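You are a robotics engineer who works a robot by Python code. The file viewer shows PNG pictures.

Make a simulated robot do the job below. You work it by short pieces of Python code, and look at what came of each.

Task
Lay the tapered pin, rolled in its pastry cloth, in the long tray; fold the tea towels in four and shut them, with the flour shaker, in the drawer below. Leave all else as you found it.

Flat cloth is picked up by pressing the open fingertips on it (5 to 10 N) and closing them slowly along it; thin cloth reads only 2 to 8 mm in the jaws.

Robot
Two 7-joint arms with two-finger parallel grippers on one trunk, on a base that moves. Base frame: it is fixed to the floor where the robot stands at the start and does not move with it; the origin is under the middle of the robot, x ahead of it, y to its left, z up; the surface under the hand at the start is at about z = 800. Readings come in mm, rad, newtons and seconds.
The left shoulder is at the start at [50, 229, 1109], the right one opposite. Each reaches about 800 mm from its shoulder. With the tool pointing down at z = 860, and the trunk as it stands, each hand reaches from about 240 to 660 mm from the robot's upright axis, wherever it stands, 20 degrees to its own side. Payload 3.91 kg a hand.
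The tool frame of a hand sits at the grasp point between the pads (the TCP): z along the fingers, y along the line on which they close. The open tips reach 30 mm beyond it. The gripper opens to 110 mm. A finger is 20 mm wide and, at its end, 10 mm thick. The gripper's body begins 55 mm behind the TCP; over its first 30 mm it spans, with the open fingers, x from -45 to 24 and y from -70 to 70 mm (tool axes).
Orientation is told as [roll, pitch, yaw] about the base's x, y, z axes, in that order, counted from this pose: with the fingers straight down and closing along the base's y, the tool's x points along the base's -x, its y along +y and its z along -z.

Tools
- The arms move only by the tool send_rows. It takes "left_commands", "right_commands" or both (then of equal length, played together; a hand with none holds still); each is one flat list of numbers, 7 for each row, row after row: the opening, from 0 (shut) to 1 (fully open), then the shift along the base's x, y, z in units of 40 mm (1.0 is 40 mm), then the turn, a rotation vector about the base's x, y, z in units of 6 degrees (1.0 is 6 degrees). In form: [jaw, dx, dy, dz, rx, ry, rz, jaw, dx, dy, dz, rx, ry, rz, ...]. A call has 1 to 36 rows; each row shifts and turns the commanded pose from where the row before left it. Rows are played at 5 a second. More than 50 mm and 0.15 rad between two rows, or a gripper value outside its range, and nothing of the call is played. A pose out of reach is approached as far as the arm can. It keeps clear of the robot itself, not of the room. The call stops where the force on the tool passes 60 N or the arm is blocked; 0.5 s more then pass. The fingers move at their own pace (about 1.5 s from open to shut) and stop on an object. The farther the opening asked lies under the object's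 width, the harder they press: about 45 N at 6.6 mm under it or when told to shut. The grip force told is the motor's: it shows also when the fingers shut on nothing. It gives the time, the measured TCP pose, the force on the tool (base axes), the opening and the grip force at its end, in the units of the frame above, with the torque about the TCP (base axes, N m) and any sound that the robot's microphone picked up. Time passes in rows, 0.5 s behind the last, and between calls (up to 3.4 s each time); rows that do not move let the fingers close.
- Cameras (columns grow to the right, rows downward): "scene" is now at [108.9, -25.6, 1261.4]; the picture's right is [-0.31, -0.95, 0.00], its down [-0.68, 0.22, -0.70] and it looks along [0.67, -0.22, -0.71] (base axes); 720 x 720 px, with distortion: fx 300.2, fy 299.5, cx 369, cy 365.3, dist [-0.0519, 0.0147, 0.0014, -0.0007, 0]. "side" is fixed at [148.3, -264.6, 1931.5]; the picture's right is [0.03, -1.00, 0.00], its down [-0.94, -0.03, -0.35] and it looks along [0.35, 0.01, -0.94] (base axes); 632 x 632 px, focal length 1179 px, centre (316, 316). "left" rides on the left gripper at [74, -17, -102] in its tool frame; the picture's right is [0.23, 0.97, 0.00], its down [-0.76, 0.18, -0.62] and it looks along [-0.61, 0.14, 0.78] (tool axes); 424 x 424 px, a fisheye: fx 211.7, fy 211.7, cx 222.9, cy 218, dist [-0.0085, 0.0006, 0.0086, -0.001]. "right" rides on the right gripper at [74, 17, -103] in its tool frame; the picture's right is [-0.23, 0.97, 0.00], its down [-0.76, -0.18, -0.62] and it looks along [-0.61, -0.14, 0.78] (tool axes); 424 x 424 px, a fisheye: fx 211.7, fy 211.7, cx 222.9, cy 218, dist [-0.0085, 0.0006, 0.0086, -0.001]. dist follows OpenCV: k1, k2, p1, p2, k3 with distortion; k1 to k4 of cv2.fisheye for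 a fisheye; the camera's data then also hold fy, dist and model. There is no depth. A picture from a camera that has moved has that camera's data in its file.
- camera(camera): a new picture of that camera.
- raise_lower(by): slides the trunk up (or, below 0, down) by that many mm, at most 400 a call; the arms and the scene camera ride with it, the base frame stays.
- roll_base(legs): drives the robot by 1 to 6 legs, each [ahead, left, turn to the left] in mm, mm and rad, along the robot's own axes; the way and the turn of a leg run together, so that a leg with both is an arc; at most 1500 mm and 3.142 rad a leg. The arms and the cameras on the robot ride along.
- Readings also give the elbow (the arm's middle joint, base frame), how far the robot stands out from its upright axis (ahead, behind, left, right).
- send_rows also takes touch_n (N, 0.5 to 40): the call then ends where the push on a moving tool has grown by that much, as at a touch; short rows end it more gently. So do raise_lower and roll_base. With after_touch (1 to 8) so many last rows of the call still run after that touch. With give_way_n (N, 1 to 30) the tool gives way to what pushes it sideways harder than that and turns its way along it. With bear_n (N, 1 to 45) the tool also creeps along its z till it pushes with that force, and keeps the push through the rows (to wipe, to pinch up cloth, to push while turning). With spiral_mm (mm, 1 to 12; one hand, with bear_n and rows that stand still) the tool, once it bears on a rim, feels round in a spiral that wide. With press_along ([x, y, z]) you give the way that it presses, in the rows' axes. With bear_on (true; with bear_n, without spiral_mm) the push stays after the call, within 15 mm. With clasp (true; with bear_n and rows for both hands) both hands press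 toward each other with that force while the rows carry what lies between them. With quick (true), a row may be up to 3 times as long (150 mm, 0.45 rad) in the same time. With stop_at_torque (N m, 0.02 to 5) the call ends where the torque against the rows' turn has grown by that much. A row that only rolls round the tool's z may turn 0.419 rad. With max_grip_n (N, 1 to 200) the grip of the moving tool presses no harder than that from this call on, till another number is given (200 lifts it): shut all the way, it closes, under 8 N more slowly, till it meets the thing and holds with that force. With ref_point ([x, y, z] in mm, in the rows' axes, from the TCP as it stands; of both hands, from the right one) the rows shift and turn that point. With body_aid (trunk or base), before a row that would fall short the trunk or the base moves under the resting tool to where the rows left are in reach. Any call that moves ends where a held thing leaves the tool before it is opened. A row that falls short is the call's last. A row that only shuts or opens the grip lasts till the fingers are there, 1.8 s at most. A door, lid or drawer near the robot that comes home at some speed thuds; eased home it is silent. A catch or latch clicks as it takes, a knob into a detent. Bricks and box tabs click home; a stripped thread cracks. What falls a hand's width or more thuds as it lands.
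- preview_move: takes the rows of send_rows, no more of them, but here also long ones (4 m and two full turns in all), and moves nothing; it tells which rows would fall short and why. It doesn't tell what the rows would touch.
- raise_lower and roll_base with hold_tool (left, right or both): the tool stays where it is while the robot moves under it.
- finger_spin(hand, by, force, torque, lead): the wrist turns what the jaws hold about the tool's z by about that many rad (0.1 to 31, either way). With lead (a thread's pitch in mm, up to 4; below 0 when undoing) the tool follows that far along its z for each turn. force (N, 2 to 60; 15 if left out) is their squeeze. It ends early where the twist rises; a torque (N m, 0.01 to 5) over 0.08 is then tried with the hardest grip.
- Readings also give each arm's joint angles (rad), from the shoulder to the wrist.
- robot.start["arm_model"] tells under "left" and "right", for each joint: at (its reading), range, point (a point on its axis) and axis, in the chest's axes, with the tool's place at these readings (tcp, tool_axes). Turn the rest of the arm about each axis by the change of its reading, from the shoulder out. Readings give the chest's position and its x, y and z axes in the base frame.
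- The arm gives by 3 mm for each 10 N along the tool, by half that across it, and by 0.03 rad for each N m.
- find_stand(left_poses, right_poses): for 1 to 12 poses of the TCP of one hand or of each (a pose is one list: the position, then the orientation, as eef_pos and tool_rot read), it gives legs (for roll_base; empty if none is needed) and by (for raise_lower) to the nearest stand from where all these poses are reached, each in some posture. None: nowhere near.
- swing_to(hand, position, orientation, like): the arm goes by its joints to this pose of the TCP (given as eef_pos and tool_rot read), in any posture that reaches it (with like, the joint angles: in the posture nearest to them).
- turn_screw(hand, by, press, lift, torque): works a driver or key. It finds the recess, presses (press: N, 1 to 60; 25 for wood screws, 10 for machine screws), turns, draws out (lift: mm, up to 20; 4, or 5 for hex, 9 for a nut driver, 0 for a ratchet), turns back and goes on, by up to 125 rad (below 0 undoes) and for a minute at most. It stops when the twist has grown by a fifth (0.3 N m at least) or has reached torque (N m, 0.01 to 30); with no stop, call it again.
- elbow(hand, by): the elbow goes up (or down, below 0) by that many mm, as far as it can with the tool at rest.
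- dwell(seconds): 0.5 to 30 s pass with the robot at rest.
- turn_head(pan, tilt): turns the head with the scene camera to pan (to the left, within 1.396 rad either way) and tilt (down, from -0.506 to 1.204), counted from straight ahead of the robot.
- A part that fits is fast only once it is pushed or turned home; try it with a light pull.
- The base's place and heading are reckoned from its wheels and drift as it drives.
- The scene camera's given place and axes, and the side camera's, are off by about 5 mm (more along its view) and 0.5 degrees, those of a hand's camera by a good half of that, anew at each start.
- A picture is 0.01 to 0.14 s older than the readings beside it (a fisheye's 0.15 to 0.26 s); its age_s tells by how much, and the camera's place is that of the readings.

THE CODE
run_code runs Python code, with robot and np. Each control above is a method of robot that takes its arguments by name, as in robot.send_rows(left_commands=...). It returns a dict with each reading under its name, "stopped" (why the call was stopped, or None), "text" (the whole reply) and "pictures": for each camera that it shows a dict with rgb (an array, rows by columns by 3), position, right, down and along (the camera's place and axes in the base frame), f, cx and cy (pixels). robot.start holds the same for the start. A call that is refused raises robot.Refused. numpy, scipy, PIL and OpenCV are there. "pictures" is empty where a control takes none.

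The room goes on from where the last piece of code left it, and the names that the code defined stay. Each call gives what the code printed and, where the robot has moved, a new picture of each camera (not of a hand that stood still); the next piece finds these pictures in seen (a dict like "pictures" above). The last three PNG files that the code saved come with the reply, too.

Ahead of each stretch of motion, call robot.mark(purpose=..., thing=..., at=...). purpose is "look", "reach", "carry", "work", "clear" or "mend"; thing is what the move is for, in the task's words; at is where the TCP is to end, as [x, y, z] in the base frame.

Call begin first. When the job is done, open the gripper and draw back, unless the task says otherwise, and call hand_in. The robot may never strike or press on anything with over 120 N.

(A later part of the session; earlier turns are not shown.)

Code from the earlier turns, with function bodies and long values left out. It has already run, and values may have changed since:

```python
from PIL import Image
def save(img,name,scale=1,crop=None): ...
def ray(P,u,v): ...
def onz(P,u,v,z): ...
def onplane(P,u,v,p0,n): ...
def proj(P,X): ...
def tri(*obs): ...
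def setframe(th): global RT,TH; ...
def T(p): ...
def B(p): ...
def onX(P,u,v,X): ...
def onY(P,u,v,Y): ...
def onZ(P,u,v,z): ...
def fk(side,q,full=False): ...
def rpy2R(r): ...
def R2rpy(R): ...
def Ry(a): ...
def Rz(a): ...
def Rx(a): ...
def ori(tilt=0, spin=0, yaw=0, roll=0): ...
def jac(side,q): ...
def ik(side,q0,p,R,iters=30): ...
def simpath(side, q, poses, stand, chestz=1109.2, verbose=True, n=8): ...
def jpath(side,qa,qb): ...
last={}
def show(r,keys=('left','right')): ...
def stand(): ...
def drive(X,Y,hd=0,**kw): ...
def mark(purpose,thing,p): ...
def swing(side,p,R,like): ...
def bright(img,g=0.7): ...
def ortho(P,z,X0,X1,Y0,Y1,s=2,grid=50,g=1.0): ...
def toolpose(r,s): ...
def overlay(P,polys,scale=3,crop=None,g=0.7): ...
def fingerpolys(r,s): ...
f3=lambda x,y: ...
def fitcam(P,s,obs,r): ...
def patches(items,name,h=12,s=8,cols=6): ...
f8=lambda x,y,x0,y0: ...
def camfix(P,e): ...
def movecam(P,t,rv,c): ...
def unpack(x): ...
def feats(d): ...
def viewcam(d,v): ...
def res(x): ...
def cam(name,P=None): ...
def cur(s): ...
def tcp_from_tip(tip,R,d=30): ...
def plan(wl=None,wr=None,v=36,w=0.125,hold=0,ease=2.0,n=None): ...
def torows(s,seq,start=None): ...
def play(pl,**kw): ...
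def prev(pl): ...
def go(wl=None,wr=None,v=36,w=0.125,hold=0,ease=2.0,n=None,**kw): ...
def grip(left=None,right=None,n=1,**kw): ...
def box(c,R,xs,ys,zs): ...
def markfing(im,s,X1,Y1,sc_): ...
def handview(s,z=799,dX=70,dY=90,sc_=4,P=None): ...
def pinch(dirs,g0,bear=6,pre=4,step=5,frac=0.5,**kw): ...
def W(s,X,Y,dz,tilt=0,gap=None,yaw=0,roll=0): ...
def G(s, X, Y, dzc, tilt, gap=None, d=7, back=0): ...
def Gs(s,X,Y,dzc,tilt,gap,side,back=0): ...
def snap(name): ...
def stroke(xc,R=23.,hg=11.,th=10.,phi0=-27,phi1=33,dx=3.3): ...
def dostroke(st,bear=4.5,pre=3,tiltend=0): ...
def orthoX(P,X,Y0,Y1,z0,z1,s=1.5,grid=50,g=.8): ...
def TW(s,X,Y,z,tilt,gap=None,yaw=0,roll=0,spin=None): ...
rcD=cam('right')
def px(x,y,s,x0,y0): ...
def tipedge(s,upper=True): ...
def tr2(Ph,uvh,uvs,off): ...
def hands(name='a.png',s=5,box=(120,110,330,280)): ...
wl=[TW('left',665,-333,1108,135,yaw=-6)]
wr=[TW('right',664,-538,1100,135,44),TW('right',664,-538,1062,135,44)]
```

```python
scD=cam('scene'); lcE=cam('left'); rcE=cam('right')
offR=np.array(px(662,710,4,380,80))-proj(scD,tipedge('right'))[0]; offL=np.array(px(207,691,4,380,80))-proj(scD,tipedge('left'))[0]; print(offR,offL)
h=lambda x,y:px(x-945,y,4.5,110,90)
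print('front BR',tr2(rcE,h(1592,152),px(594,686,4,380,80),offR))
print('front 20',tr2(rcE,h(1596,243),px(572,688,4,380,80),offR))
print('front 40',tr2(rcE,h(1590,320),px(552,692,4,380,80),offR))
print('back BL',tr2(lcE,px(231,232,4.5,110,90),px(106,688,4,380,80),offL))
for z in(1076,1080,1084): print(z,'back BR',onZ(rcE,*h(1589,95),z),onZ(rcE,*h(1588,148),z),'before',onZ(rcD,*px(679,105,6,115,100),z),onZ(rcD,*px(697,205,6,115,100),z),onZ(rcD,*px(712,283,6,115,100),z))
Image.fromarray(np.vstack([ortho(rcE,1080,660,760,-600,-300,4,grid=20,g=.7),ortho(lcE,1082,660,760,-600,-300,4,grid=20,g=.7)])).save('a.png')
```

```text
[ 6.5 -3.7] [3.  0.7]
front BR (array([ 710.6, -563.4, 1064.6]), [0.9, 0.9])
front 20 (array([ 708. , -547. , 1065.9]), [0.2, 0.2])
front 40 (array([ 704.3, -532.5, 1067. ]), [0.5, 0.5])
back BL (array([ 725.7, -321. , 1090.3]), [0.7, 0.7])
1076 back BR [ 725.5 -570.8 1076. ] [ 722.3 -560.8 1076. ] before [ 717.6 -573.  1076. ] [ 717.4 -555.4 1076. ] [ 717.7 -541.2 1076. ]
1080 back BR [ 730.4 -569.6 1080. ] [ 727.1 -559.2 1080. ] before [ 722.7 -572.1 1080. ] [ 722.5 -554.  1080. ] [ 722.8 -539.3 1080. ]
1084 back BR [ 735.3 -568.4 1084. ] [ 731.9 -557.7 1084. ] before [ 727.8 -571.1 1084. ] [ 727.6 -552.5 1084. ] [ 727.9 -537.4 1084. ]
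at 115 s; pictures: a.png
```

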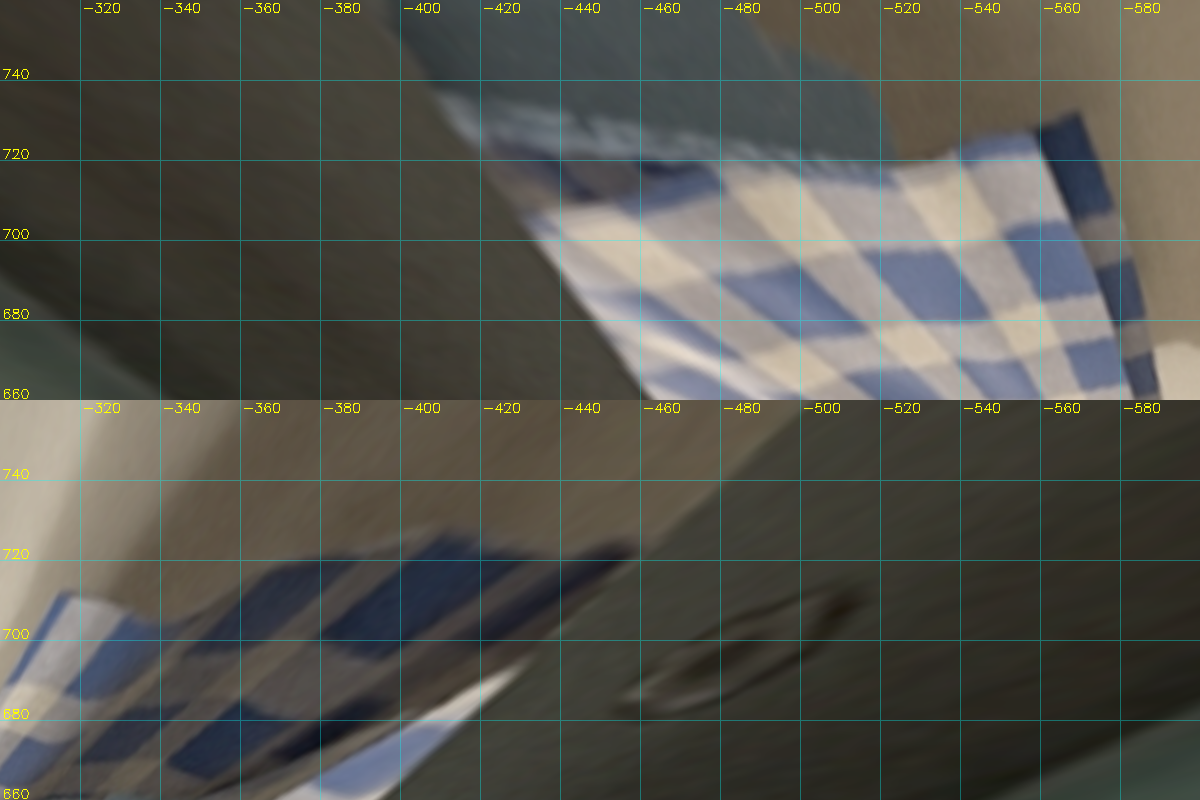

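```python
def lowtip(s,X,Y,z,gap,tilt=135,yaw=0):
    e=np.radians(tilt-90); return TW(s,X-(gap/2+1)*np.sin(e),Y,z+(gap/2+1)*np.cos(e),tilt,gap,yaw)
mark("mend","blue tea towel",[663,-540,1072])
r=go(wr=[lowtip('right',702,-540,1056,36),lowtip('right',714,-540,1070.5,36)],v=10,ease=1.5)
r=go(wr=[lowtip('right',704,-540,1073,36),lowtip('right',696,-540,1079,36)],v=6,ease=1)
snap('right'); hands(s=4.5,box=(110,90,320,280))
save(bright(snap('scene')['rgb']),'c.png',6,(390,205,600,305))
```

```text
t 116.8 stopped: None
right tcp [ 680.  -539.9 1062.6] tip [ 701.2 -540.1 1083.8] z [0.71, -0.0, 0.71] F [-0.1 -0.1 -0.4] gap 35.9 grip 0.0 q [1.02, 0.84, -1.31, 1.33, -1.74, -1.03, 1.38] elb [ 256. -571. 1003.]
  >> right joints allow a turn about the tool's z of: [1.571, -4.887]
t 118.2 stopped: None
right tcp [ 661.2 -540.2 1071. ] tip [ 682.4 -539.9 1092.2] z [0.71, 0.01, 0.71] F [-0.3  0.2 -0.3] gap 35.9 grip 0.0 q [1.01, 0.91, -1.3, 1.43, -1.73, -1.02, 1.35] elb [ 237. -581. 1009.]
  >> right joints allow a turn about the tool's z of: [1.571, -4.363]
at 118 s; pictures: scene, right, side, a.png, c.png
```

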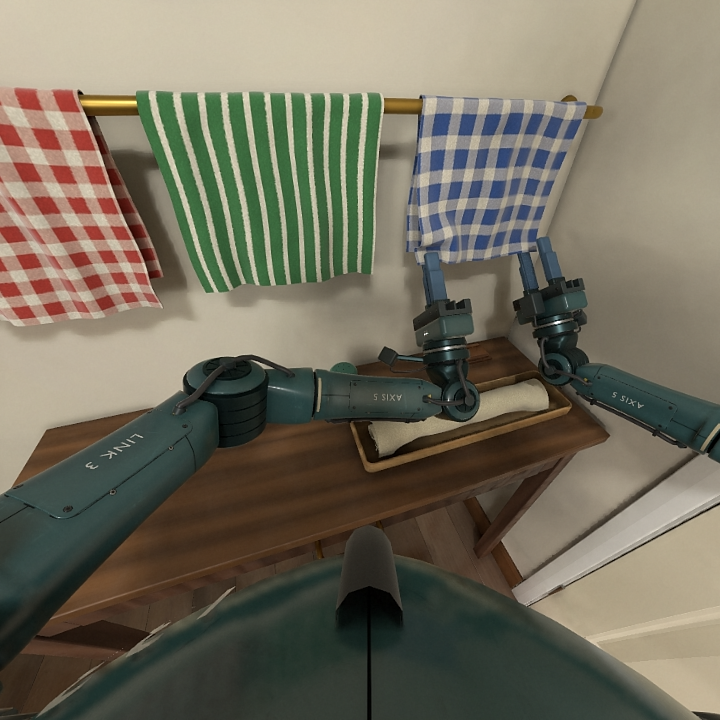

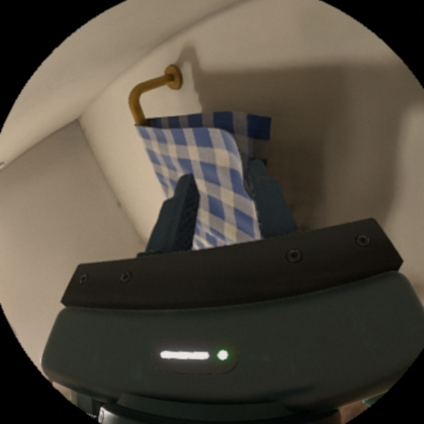

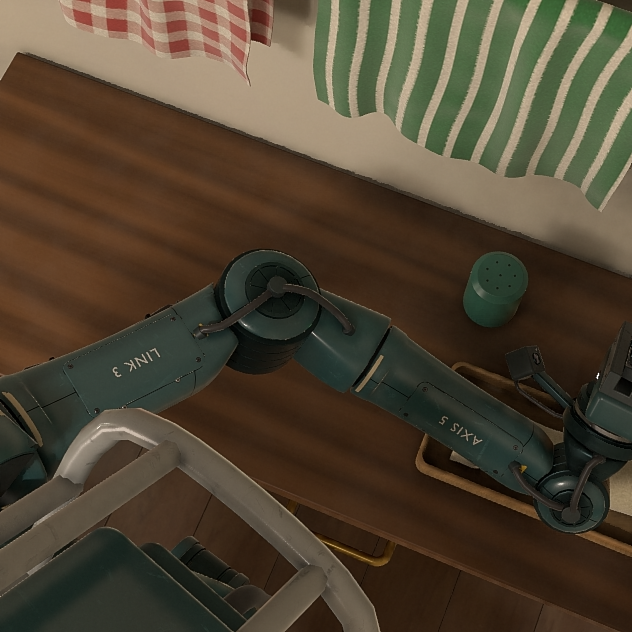

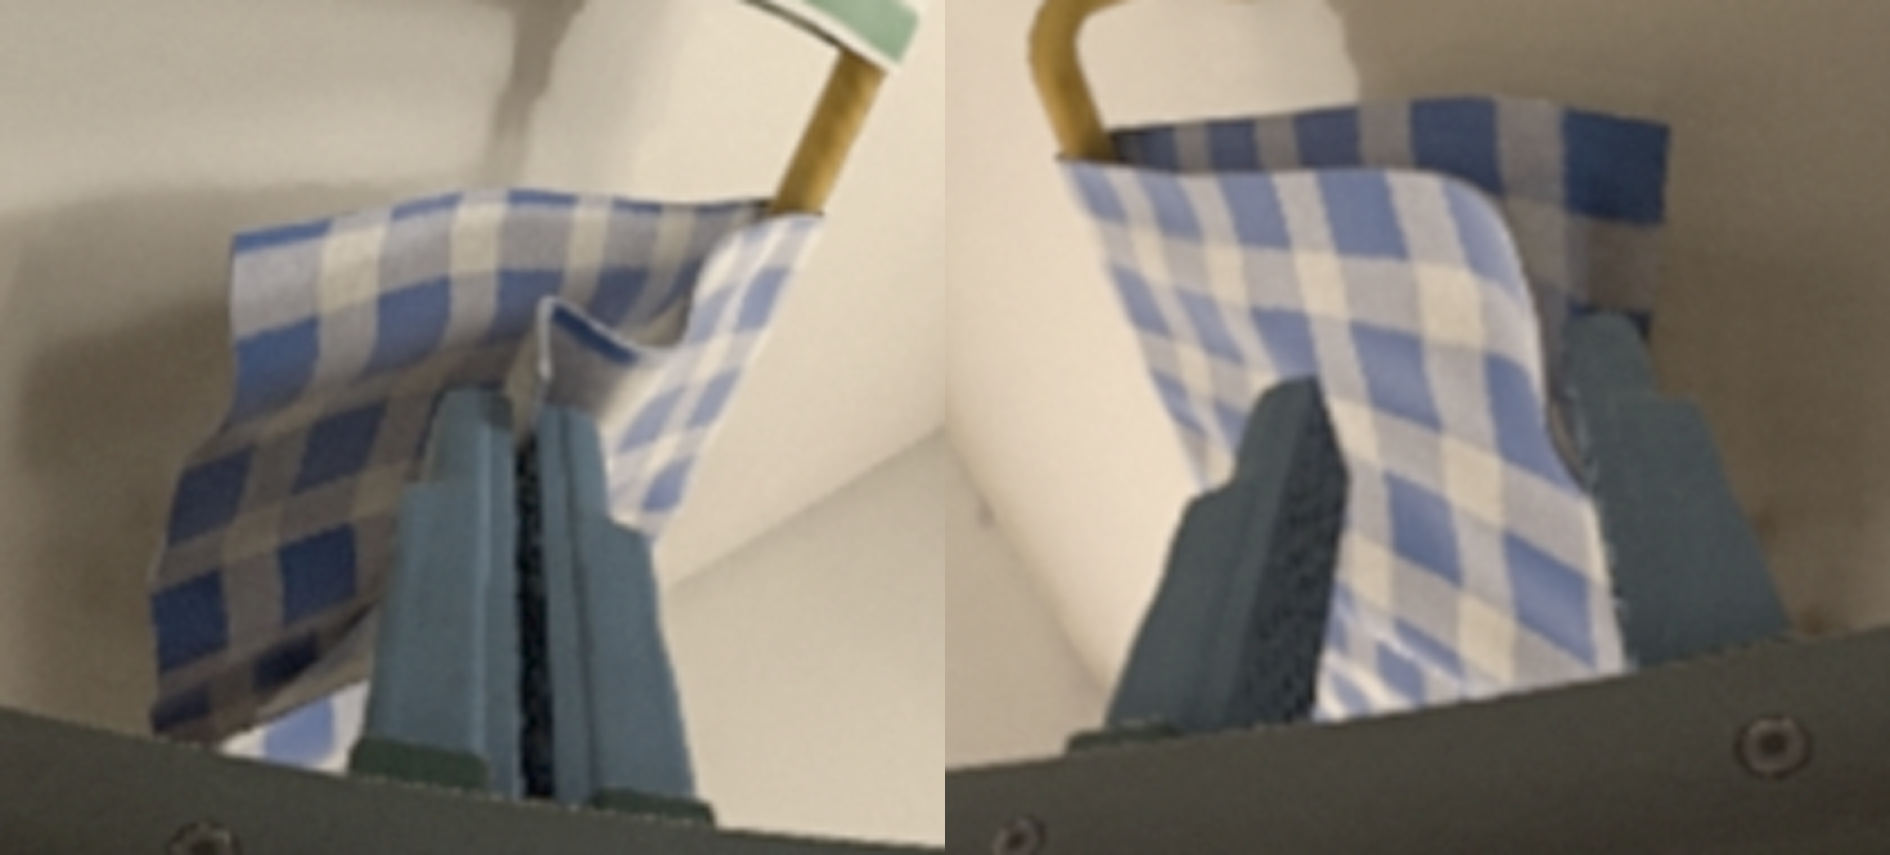

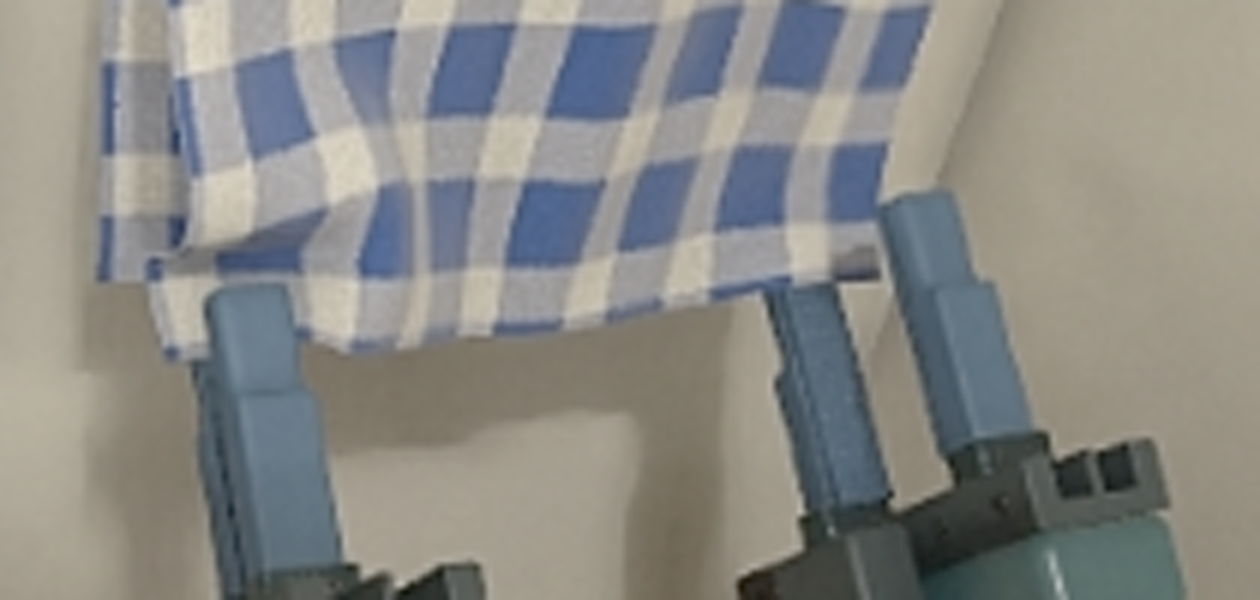

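```python
r=grip(right=0,n=2,max_grip_n=25)
snap('right'); hands(s=4.5,box=(110,90,320,280))
save(bright(snap('scene')['rgb']),'c.png',6,(390,205,600,305))
```

```text
t 120.5 stopped: None
right tcp [ 661.  -540.2 1070.9] tip [ 682.2 -540.1 1092.1] z [0.71, 0.01, 0.71] F [-0.4  0.  -0.2] gap 1.9 grip 27.2 q [1.01, 0.91, -1.3, 1.43, -1.73, -1.02, 1.35] elb [ 237. -580. 1009.]
  >> right joints allow a turn about the tool's z of: [1.571, -4.363]
at 121 s; pictures: scene, right, side, a.png, c.png
```

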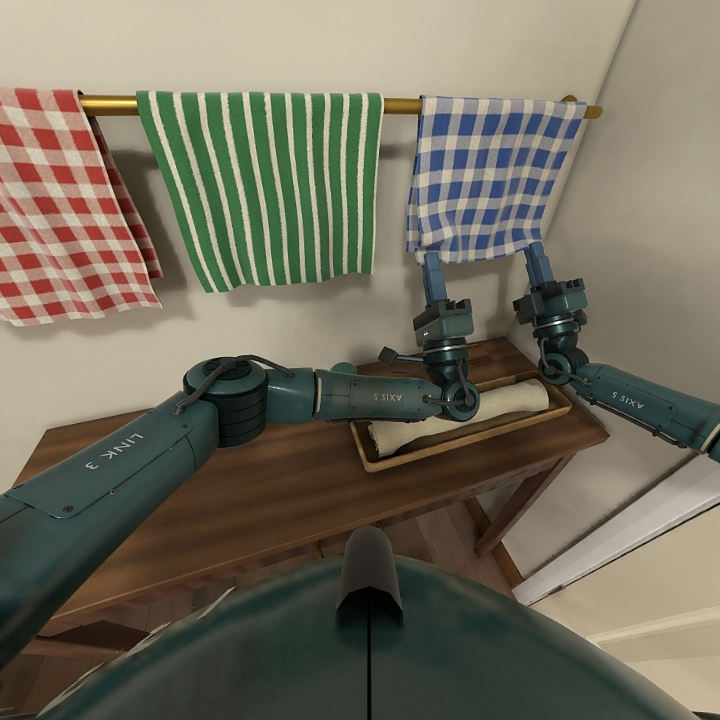

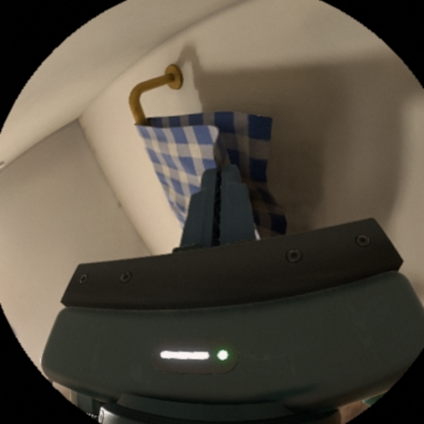

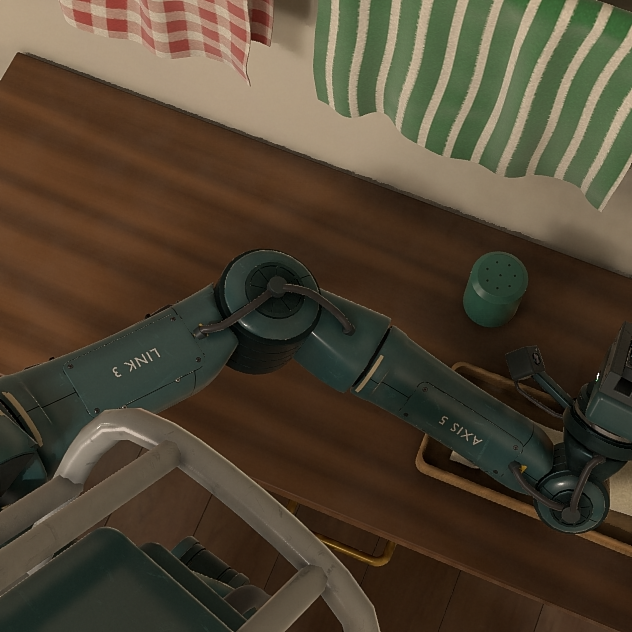

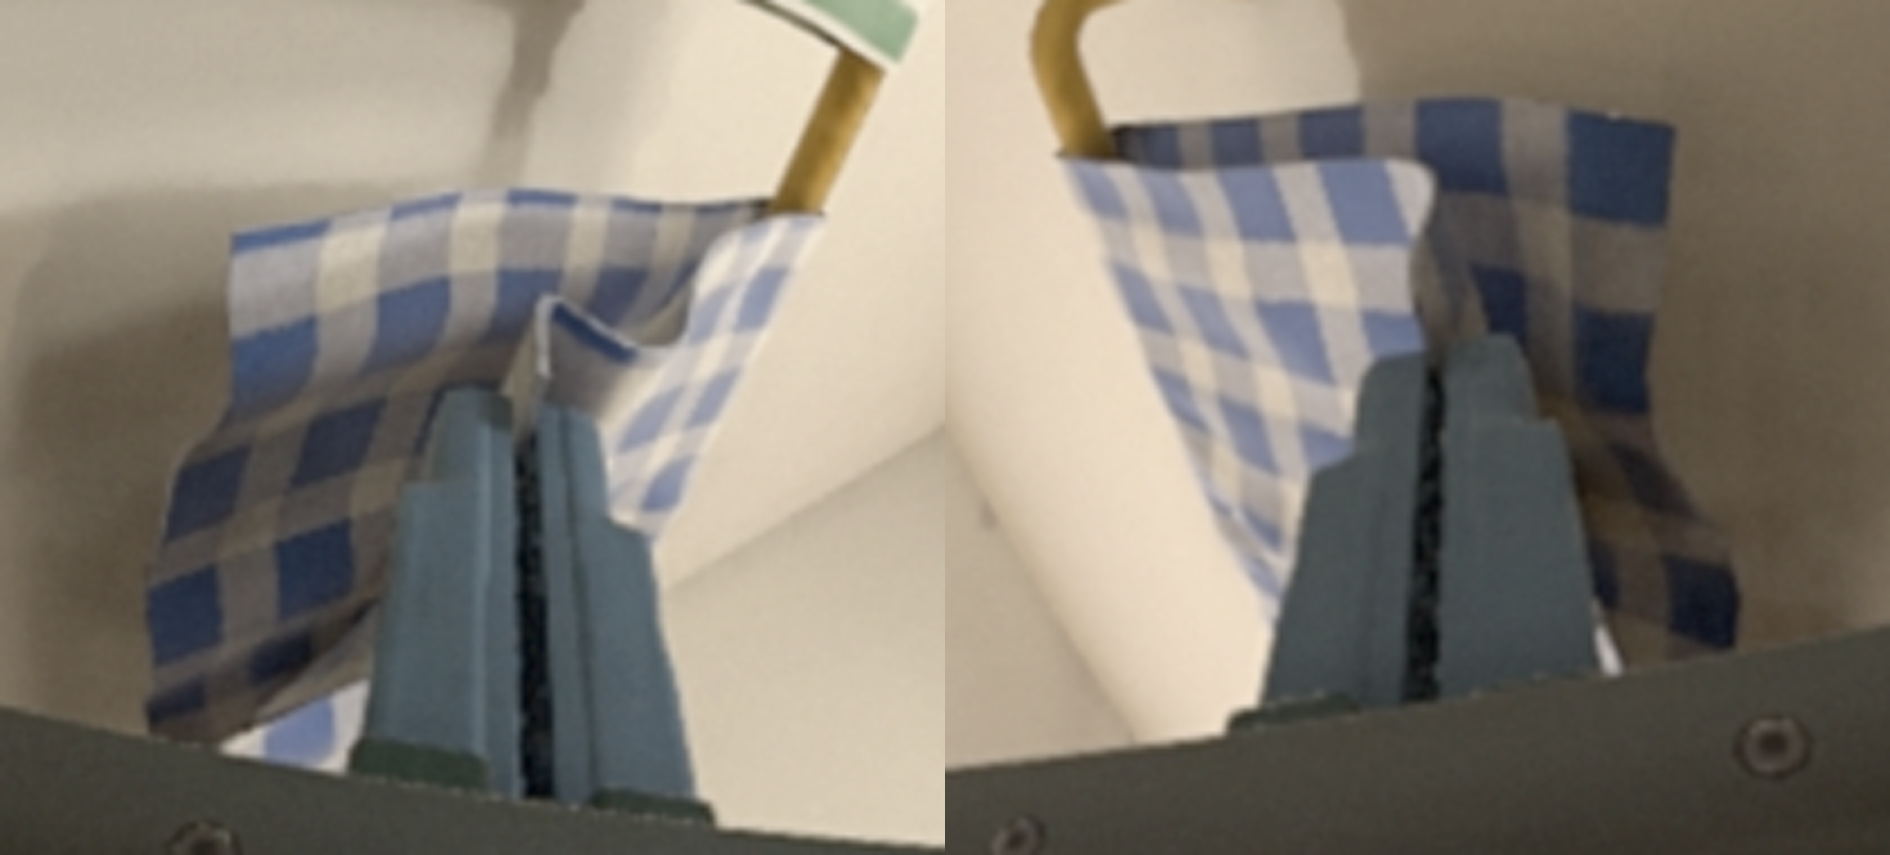

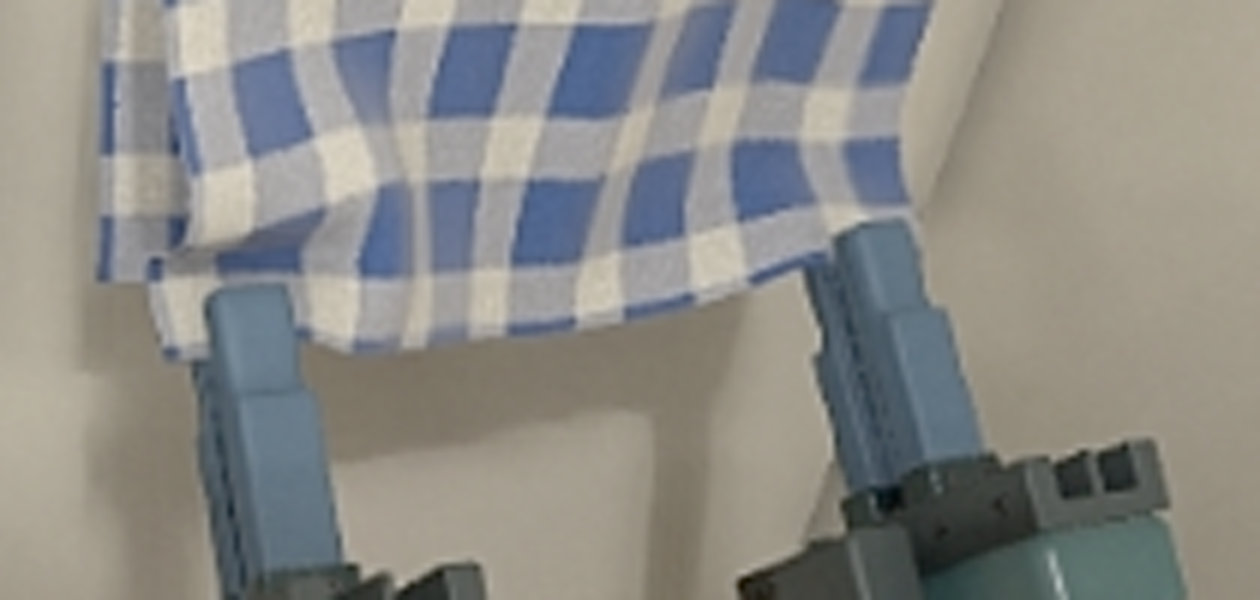

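```python
wl=[TW('left',650,-333,1160,135,yaw=-5),TW('left',625,-333,1300,132,yaw=-3),TW('left',615,-333,1450,128)]
wr=[TW('right',655,-540,1155,135),TW('right',625,-540,1300,132),TW('right',615,-540,1450,128)]
mark("carry","blue tea towel",wr[-1][0])
pl=plan(wl,wr,v=26,ease=3); prev(pl); r=play(pl)
```

```text
preview 18 rows: every row is in reach
t 124.6 stopped: None
left tcp [ 591.1 -333.  1431.6] tip [ 614.5 -333.1 1450.3] z [0.78, -0.0, 0.62] F [ 0.4 -0.1  0.3] gap 1.9 grip 27.5 q [1.85, -0.31, -1.19, 1.18, -0.58, -1.57, -0.48] elb [ 509.  -61. 1202.]
right tcp [ 591.6 -540.2 1431.5] tip [ 615.1 -540.2 1450.1] z [0.78, -0.0, 0.62] F [-0.   0.1 -0.4] gap 1.9 grip 27.4 q [1.85, 1.13, -1.28, 1.7, -0.37, -0.32, 0.39] elb [ 191. -607. 1162.]
  >> left joints allow a turn about the tool's z of: [3.142, -3.491]
  >> right joints allow a turn about the tool's z of: [5.585, -4.363]
at 125 s; pictures: scene, right, left, side
```

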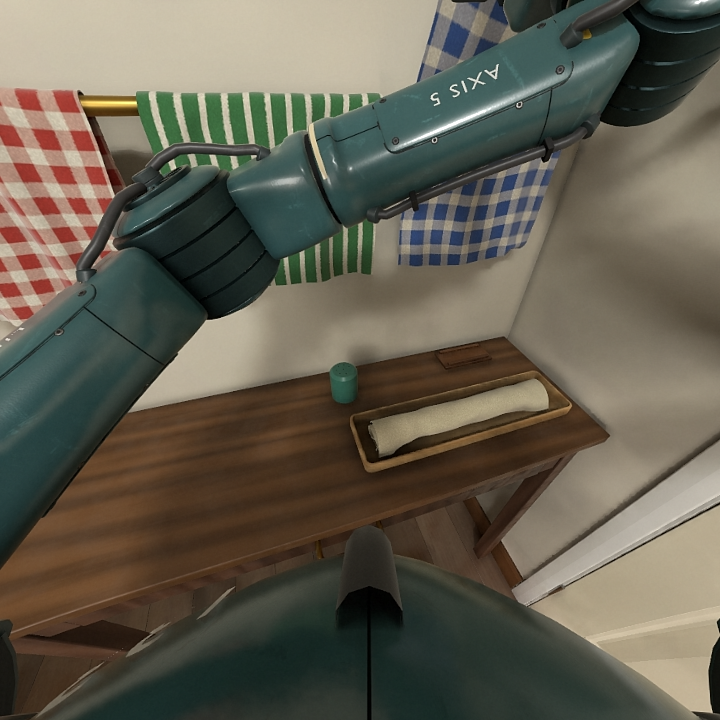

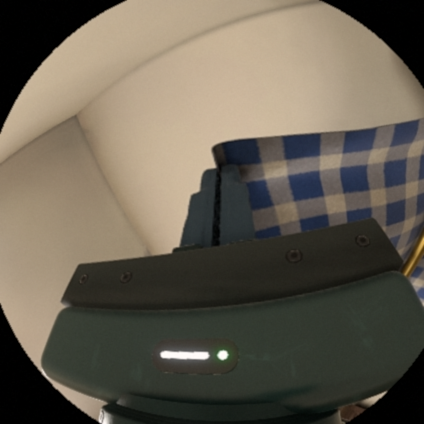

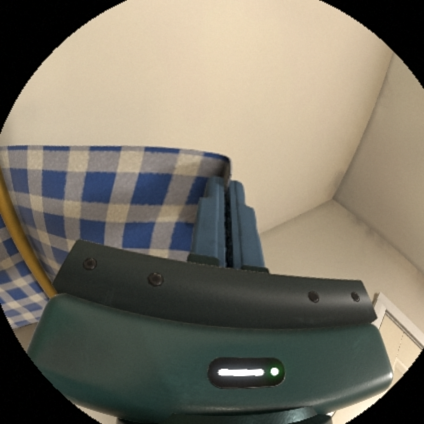

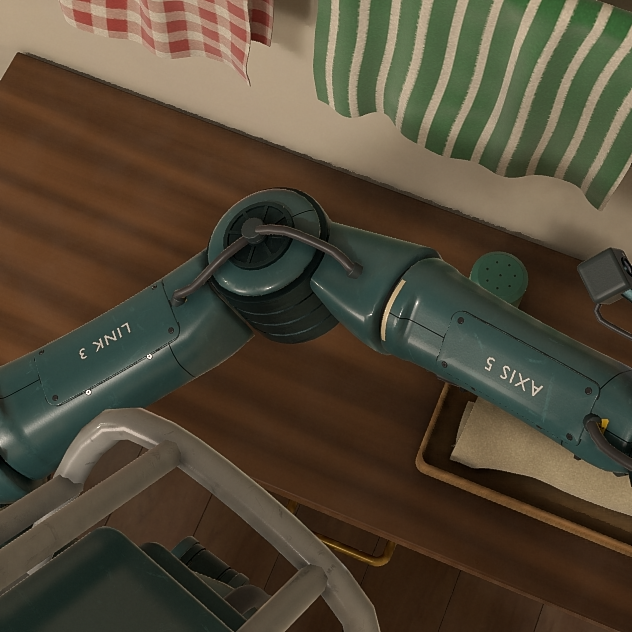

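```python
mark("carry","blue tea towel",[390,-530,1431])
r=show(drive(-35,-61,-18)); print(stand(),r['stands out'])
```

```text
t 126.8 stopped: None
left tcp [ 392.  -323.9 1432.1] tip [ 415.5 -324.1 1450.7] z [0.78, -0.01, 0.62] F [ 0.1 -0.2  0.3] gap 1.9 grip 27.8 q [1.85, -0.31, -1.19, 1.18, -0.58, -1.57, -0.48] elb [ 311.  -53. 1202.]
right tcp [ 392.1 -531.7 1432.1] tip [ 415.6 -531.8 1450.8] z [0.78, -0.0, 0.62] F [-0.4 -0.  -0.3] gap 1.9 grip 27.9 q [1.85, 1.13, -1.28, 1.7, -0.38, -0.32, 0.4] elb [  -7. -599. 1162.]
(np.float64(-37.83843582543497), np.float64(-65.17563021777725), np.float64(-18.08817227376516)) [580.0, 300.0, 300.0, 570.0]
at 127 s; pictures: scene, right, left, side
```

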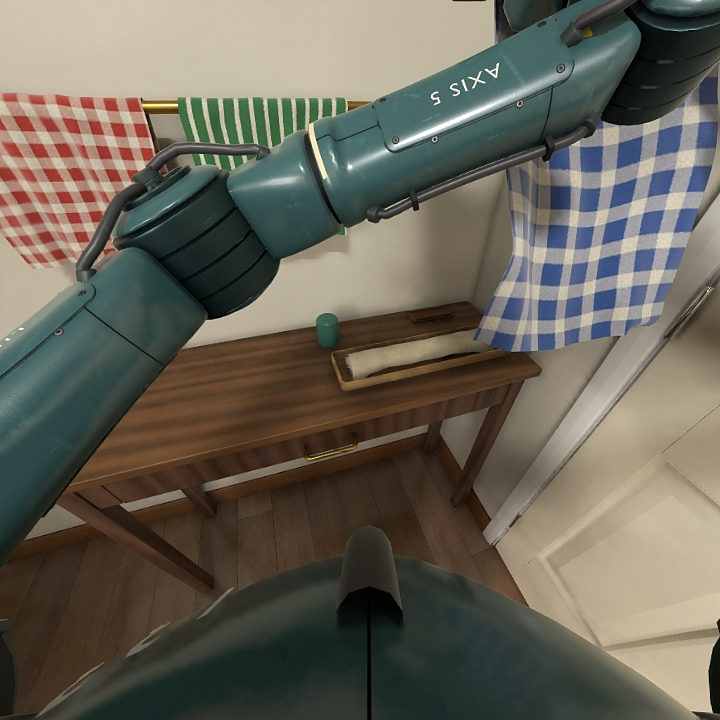

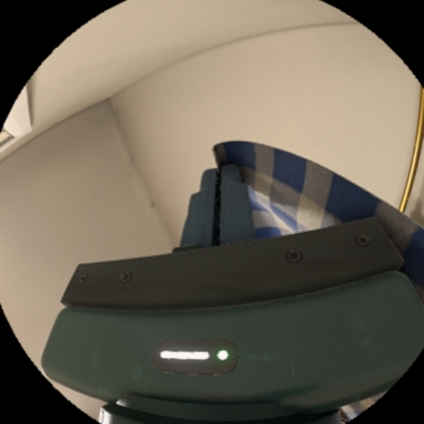

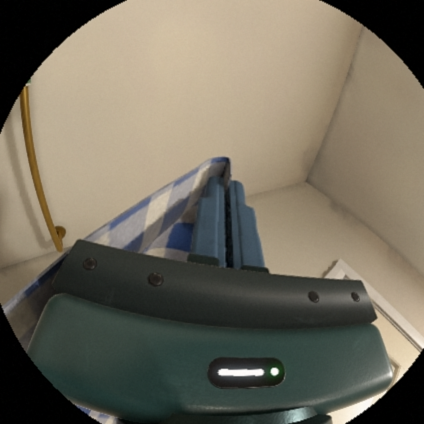

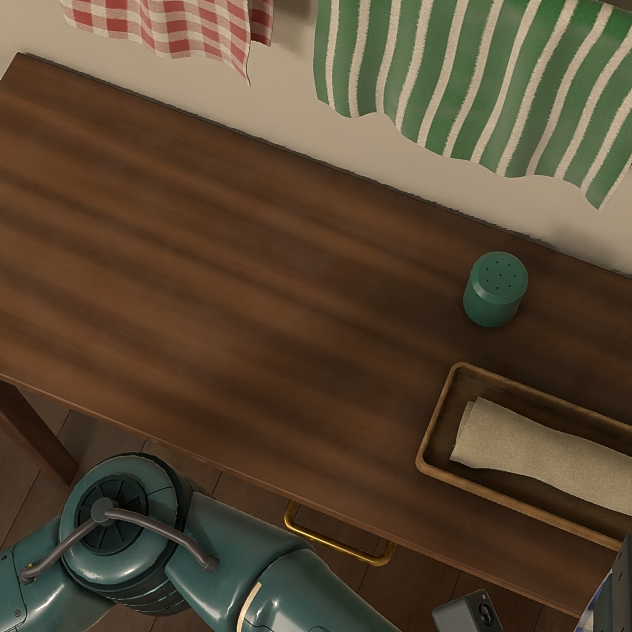

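```python
def pair(X,Y,z,tilt,yaw=0,half=104,gap=None,dzr=0):
    d=Rz(yaw)@np.array([0,half,0])
    return TW('left',X+d[0],Y+d[1],z,tilt,gap,yaw),TW('right',X-d[0],Y-d[1],z+dzr,tilt,gap,yaw)
def rf(x,y):
    X,Y,h=stand(); p=Rz(h)@np.array([x,y,0]); return X+p[0],Y+p[1]
h=stand()[2]
ws=[pair(*rf(555,-70),1380,105,yaw=h+10),pair(*rf(520,40),1315,68,yaw=h+2),pair(*rf(440,60),1275,38,yaw=h)]
pl=plan([w[0] for w in ws],[w[1] for w in ws],v=26,w=0.1,ease=3); prev(pl)
qL=np.array(last['left_joint angles']); qR=np.array(last['right_joint angles']); cz=last['chest position'][2]
for i,(s,q) in enumerate((('left',qL),('right',qR))): simpath(s,q,[(w[i][0],w[i][1]) for w in ws],stand(),cz)
```

```text
preview 21 rows: every row is in reach
[ 454. -197. 1372.] q [1.64, 0.08, -0.94, 1.76, -0.21, -1.72, -0.69] err 0.0 jump 0.10 elbow [ 377.   50. 1148.] wrist [ 272. -171. 1323.]
[ 471.  -81. 1326.] q [1.74, 0.41, -0.72, 1.86, 0.69, -1.99, -0.71] err 0.0 jump 0.18 elbow [ 384.  156. 1178.] wrist [ 302.  -32. 1397.]
[ 414.  -40. 1299.] q [2.14, 0.63, -1.11, 1.73, 1.56, -1.99, -0.49] err 0.0 jump 0.14 elbow [ 337.  231. 1263.] wrist [ 303.   -4. 1448.]
[ 425. -403. 1372.] q [2.21, 0.9, -1.64, 1.94, 0.4, -0.89, -0.11] err 0.0 jump 0.15 elbow [  27. -569. 1239.] wrist [ 243. -377. 1323.]
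[ 413. -281. 1326.] q [2.37, 0.47, -1.56, 1.75, 1.21, -1.44, -0.29] err 0.0 jump 0.13 elbow [  88. -477. 1319.] wrist [ 244. -232. 1397.]
[ 349. -238. 1299.] q [2.42, 0.35, -1.47, 1.57, 1.74, -1.73, -0.33] err 0.0 jump 0.07 elbow [  98. -443. 1338.] wrist [ 238. -202. 1448.]
at 131 s; pictures: scene, side
```

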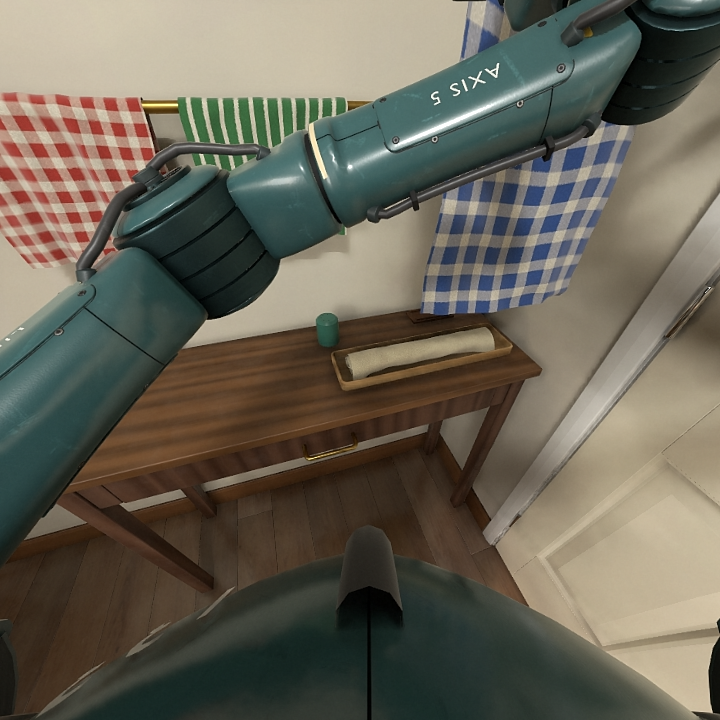

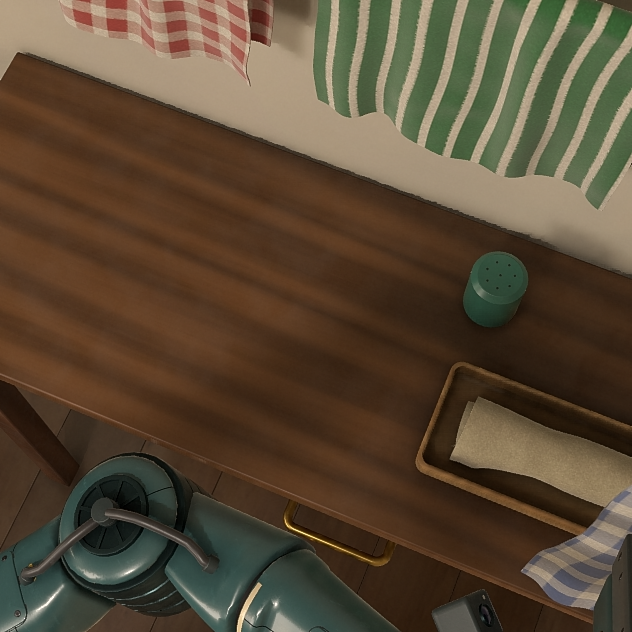

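```python
mark("carry","blue tea towel",[460,0,1299])
r=play(pl)
if not r['stopped']:
    r=show(drive(50,45,0)); print(stand(),r['stands out'])
```

```text
t 135.5 stopped: None
left tcp [ 413.6  -39.5 1298.1] tip [ 431.1  -45.1 1274.4] z [0.58, -0.19, -0.79] F [ 0.6 -0.1  0.2] gap 1.9 grip 26.7 q [2.14, 0.62, -1.1, 1.74, 1.56, -2.0, -0.47] elb [ 340.  230. 1262.]
right tcp [ 349.2 -237.6 1297.9] tip [ 366.8 -243.3 1274.3] z [0.59, -0.19, -0.79] F [-0.1  0.3  0.3] gap 1.9 grip 27.7 q [2.45, 0.37, -1.51, 1.59, 1.77, -1.7, -0.34] elb [  91. -442. 1342.]
  >> left joints allow a turn about the tool's z of: [2.443, -3.491]
  >> right joints allow a turn about the tool's z of: [3.491, -2.618]
t 137.6 stopped: None
left tcp [ 472.8  208.9 1298.1] tip [ 491.2  209.  1274.4] z [0.61, 0.0, -0.79] F [0.2 0.2 0.5] gap 1.9 grip 27.0 q [2.14, 0.62, -1.09, 1.73, 1.56, -2.0, -0.47] elb [ 320.  443. 1263.]
right tcp [ 473.     0.8 1298.1] tip [ 491.5    0.9 1274.5] z [0.62, 0.0, -0.79] F [-0.3  0.3  0. ] gap 1.9 grip 26.5 q [2.45, 0.37, -1.51, 1.59, 1.77, -1.7, -0.34] elb [ 291. -274. 1342.]
(np.float64(49.72090296343575), np.float64(50.05918305866173), np.float64(-0.2691848451965531)) [450.0, 300.0, 470.0, 380.0]
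at 138 s; pictures: scene, right, left, side
```

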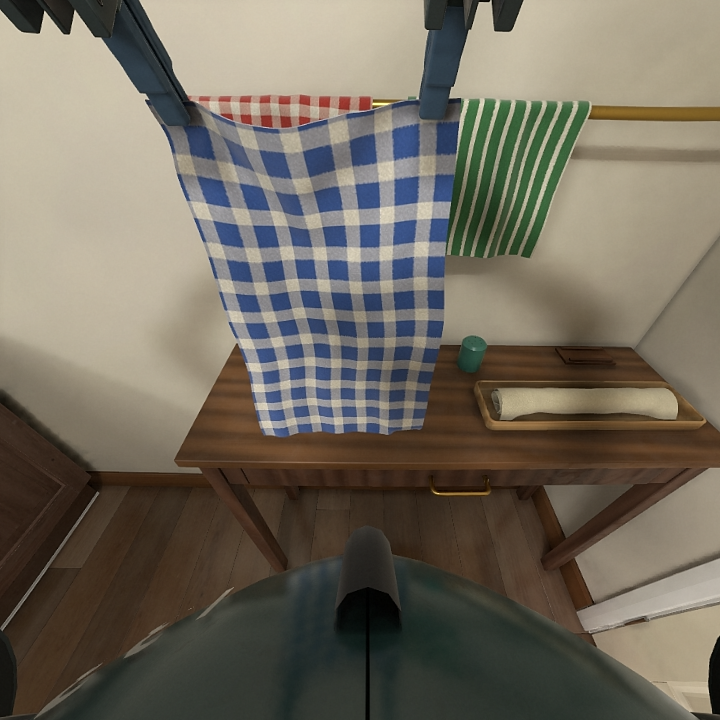

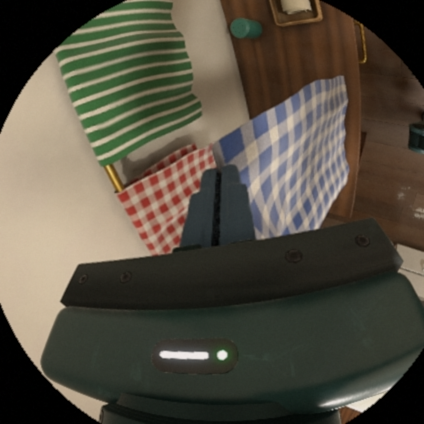

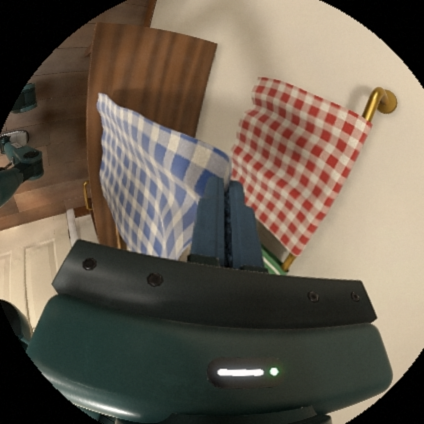

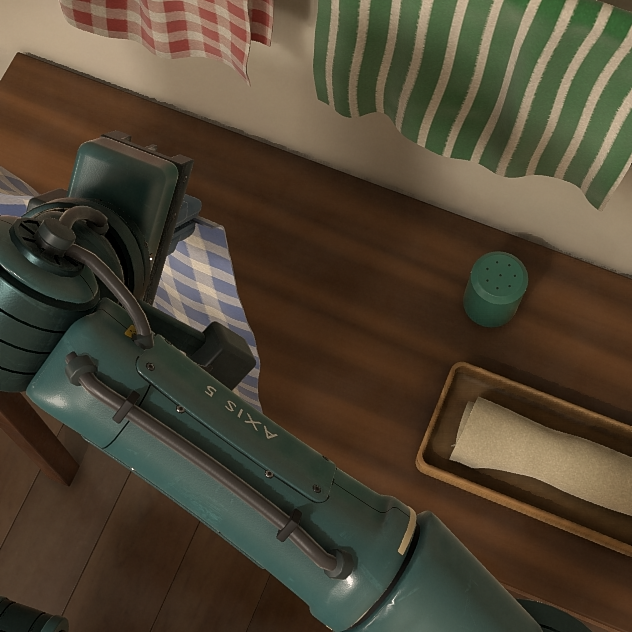

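```python
r=show(robot.dwell(seconds=0.5))
scF=snap('scene'); lcF=snap('left'); rcF=snap('right')
patches([('scBL',scF,262,435),('scBR',scF,423,430),('lBL',lcF,100,94),('rBR',rcF,343,76)],'a.png',h=20,s=7,cols=4)
save(bright(scF['rgb']),'b.png',3,(130,80,480,450))
```

```text
t 141.3 stopped: None
left tcp [ 473.   209.  1298.2] tip [ 491.4  209.  1274.5] z [0.61, 0.0, -0.79] F [0.4 0.1 0.2] gap 1.9 grip 26.6 q [2.14, 0.62, -1.09, 1.73, 1.56, -2.0, -0.47] elb [ 320.  443. 1263.]
right tcp [ 473.1    0.7 1298.1] tip [ 491.7    0.7 1274.5] z [0.62, 0.0, -0.79] F [-0.2  0.2  0. ] gap 1.9 grip 27.2 q [2.45, 0.37, -1.51, 1.59, 1.77, -1.7, -0.34] elb [ 291. -273. 1342.]
at 142 s; pictures: scene, side, a.png, b.png
```

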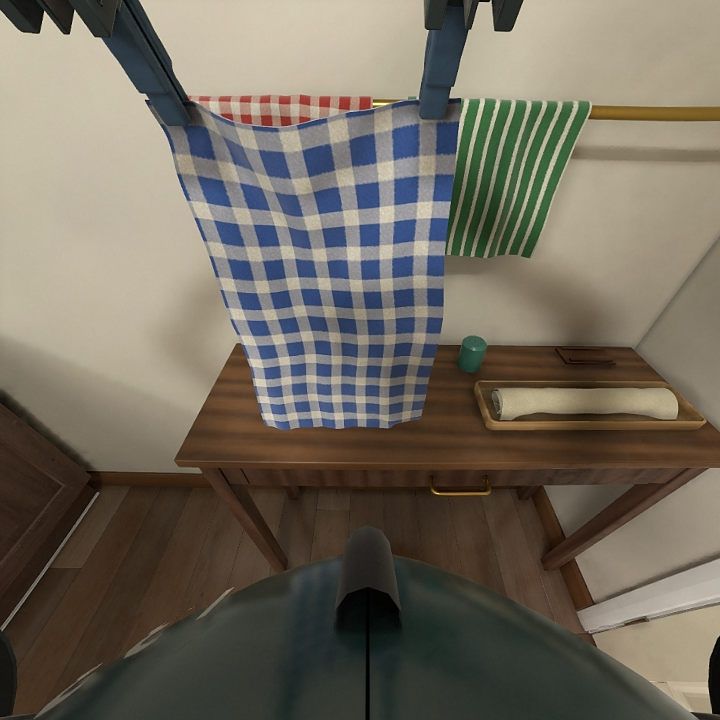

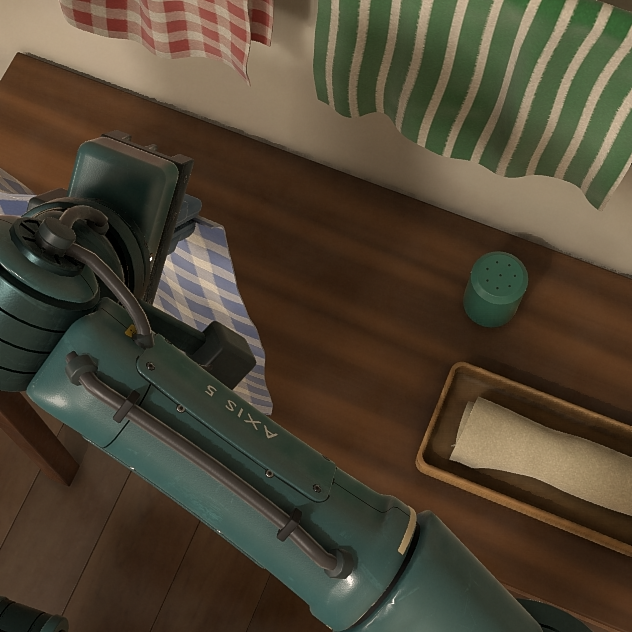

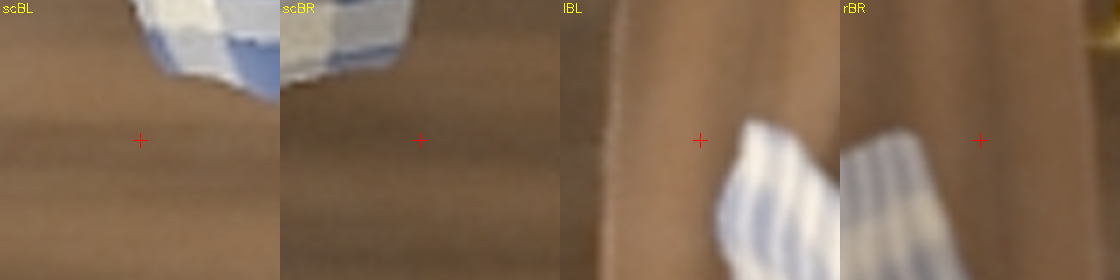

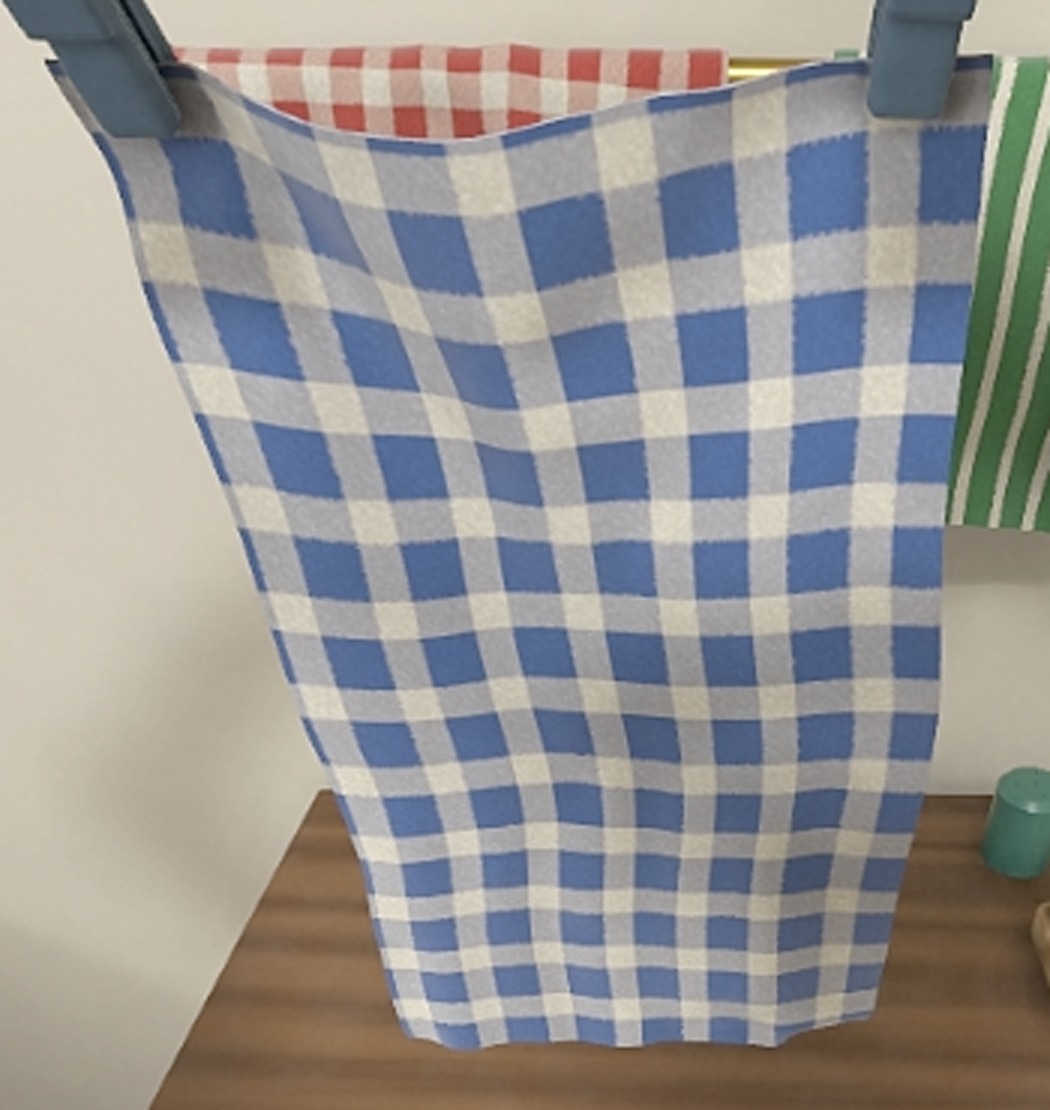

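```python
for a in (tri((scF,266.5,425.5),(lcF,107,91)),tri((scF,419,419.5),(rcF,334,75))): print(T(a[0]),a[1])
print('top corners',onX(scF,*px(47,60,3,130,80),481),onX(scF,*px(992,56,3,130,80),481))
print('table',onZ(scF,175,461,802.5),onZ(scF,236,345,802.5),'tray',onZ(scF,477,381,826),'shaker',onZ(scF,474,341,870))
```

```text
[483.  221.6 852.6] [1.0, 1.0]
[489.9 -44.2 862.8] [0.5, 0.5]
top corners [ 481.   224.9 1284.4] [ 481.   -30.1 1285. ]
table [442.  386.4 802.5] [779.  387.6 802.5] tray [ 622.7 -191.5  826. ] shaker [ 708.  -197.3  870. ]
at 142 s; pictures: none, as the robot has not moved
```

```python
YC=104; ZT=802
path=[(478,440,38),(482,418,38),(510,398,39),(600,312,43),(685,225,47),(702,196,48)]
ws=[pair(X,YC,ZT+h,t,half=105,dzr=-2) for X,h,t in path]
mark("work","blue tea towel",ws[-1][1][0])
pl=plan([w[0] for w in ws],[w[1] for w in ws],v=16,w=0.1,ease=3); prev(pl); r=play(pl)
```

```text
preview 27 rows: every row is in reach
t 147.3 stopped: None
left tcp [ 679.5  209.1 1017.4] tip [701.9 209.2 997.4] z [0.74, 0.0, -0.67] F [0.3 0.  0.7] gap 1.9 grip 26.6 q [1.7, 0.65, -1.65, 1.66, 0.92, -1.15, -0.4] elb [ 360.  451. 1146.]
right tcp [ 679.6   -0.8 1015.5] tip [701.8  -0.8 995.4] z [0.74, 0.0, -0.67] F [-0.4 -0.1  0.2] gap 1.9 grip 27.4 q [1.89, 0.31, -1.92, 1.51, 1.04, -1.09, -0.15] elb [ 391. -256. 1201.]
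  >> left joints allow a turn about the tool's z of: [2.967, -4.712]
  >> right joints allow a turn about the tool's z of: [4.363, -2.967]
at 147 s; pictures: scene, right, left, side
```

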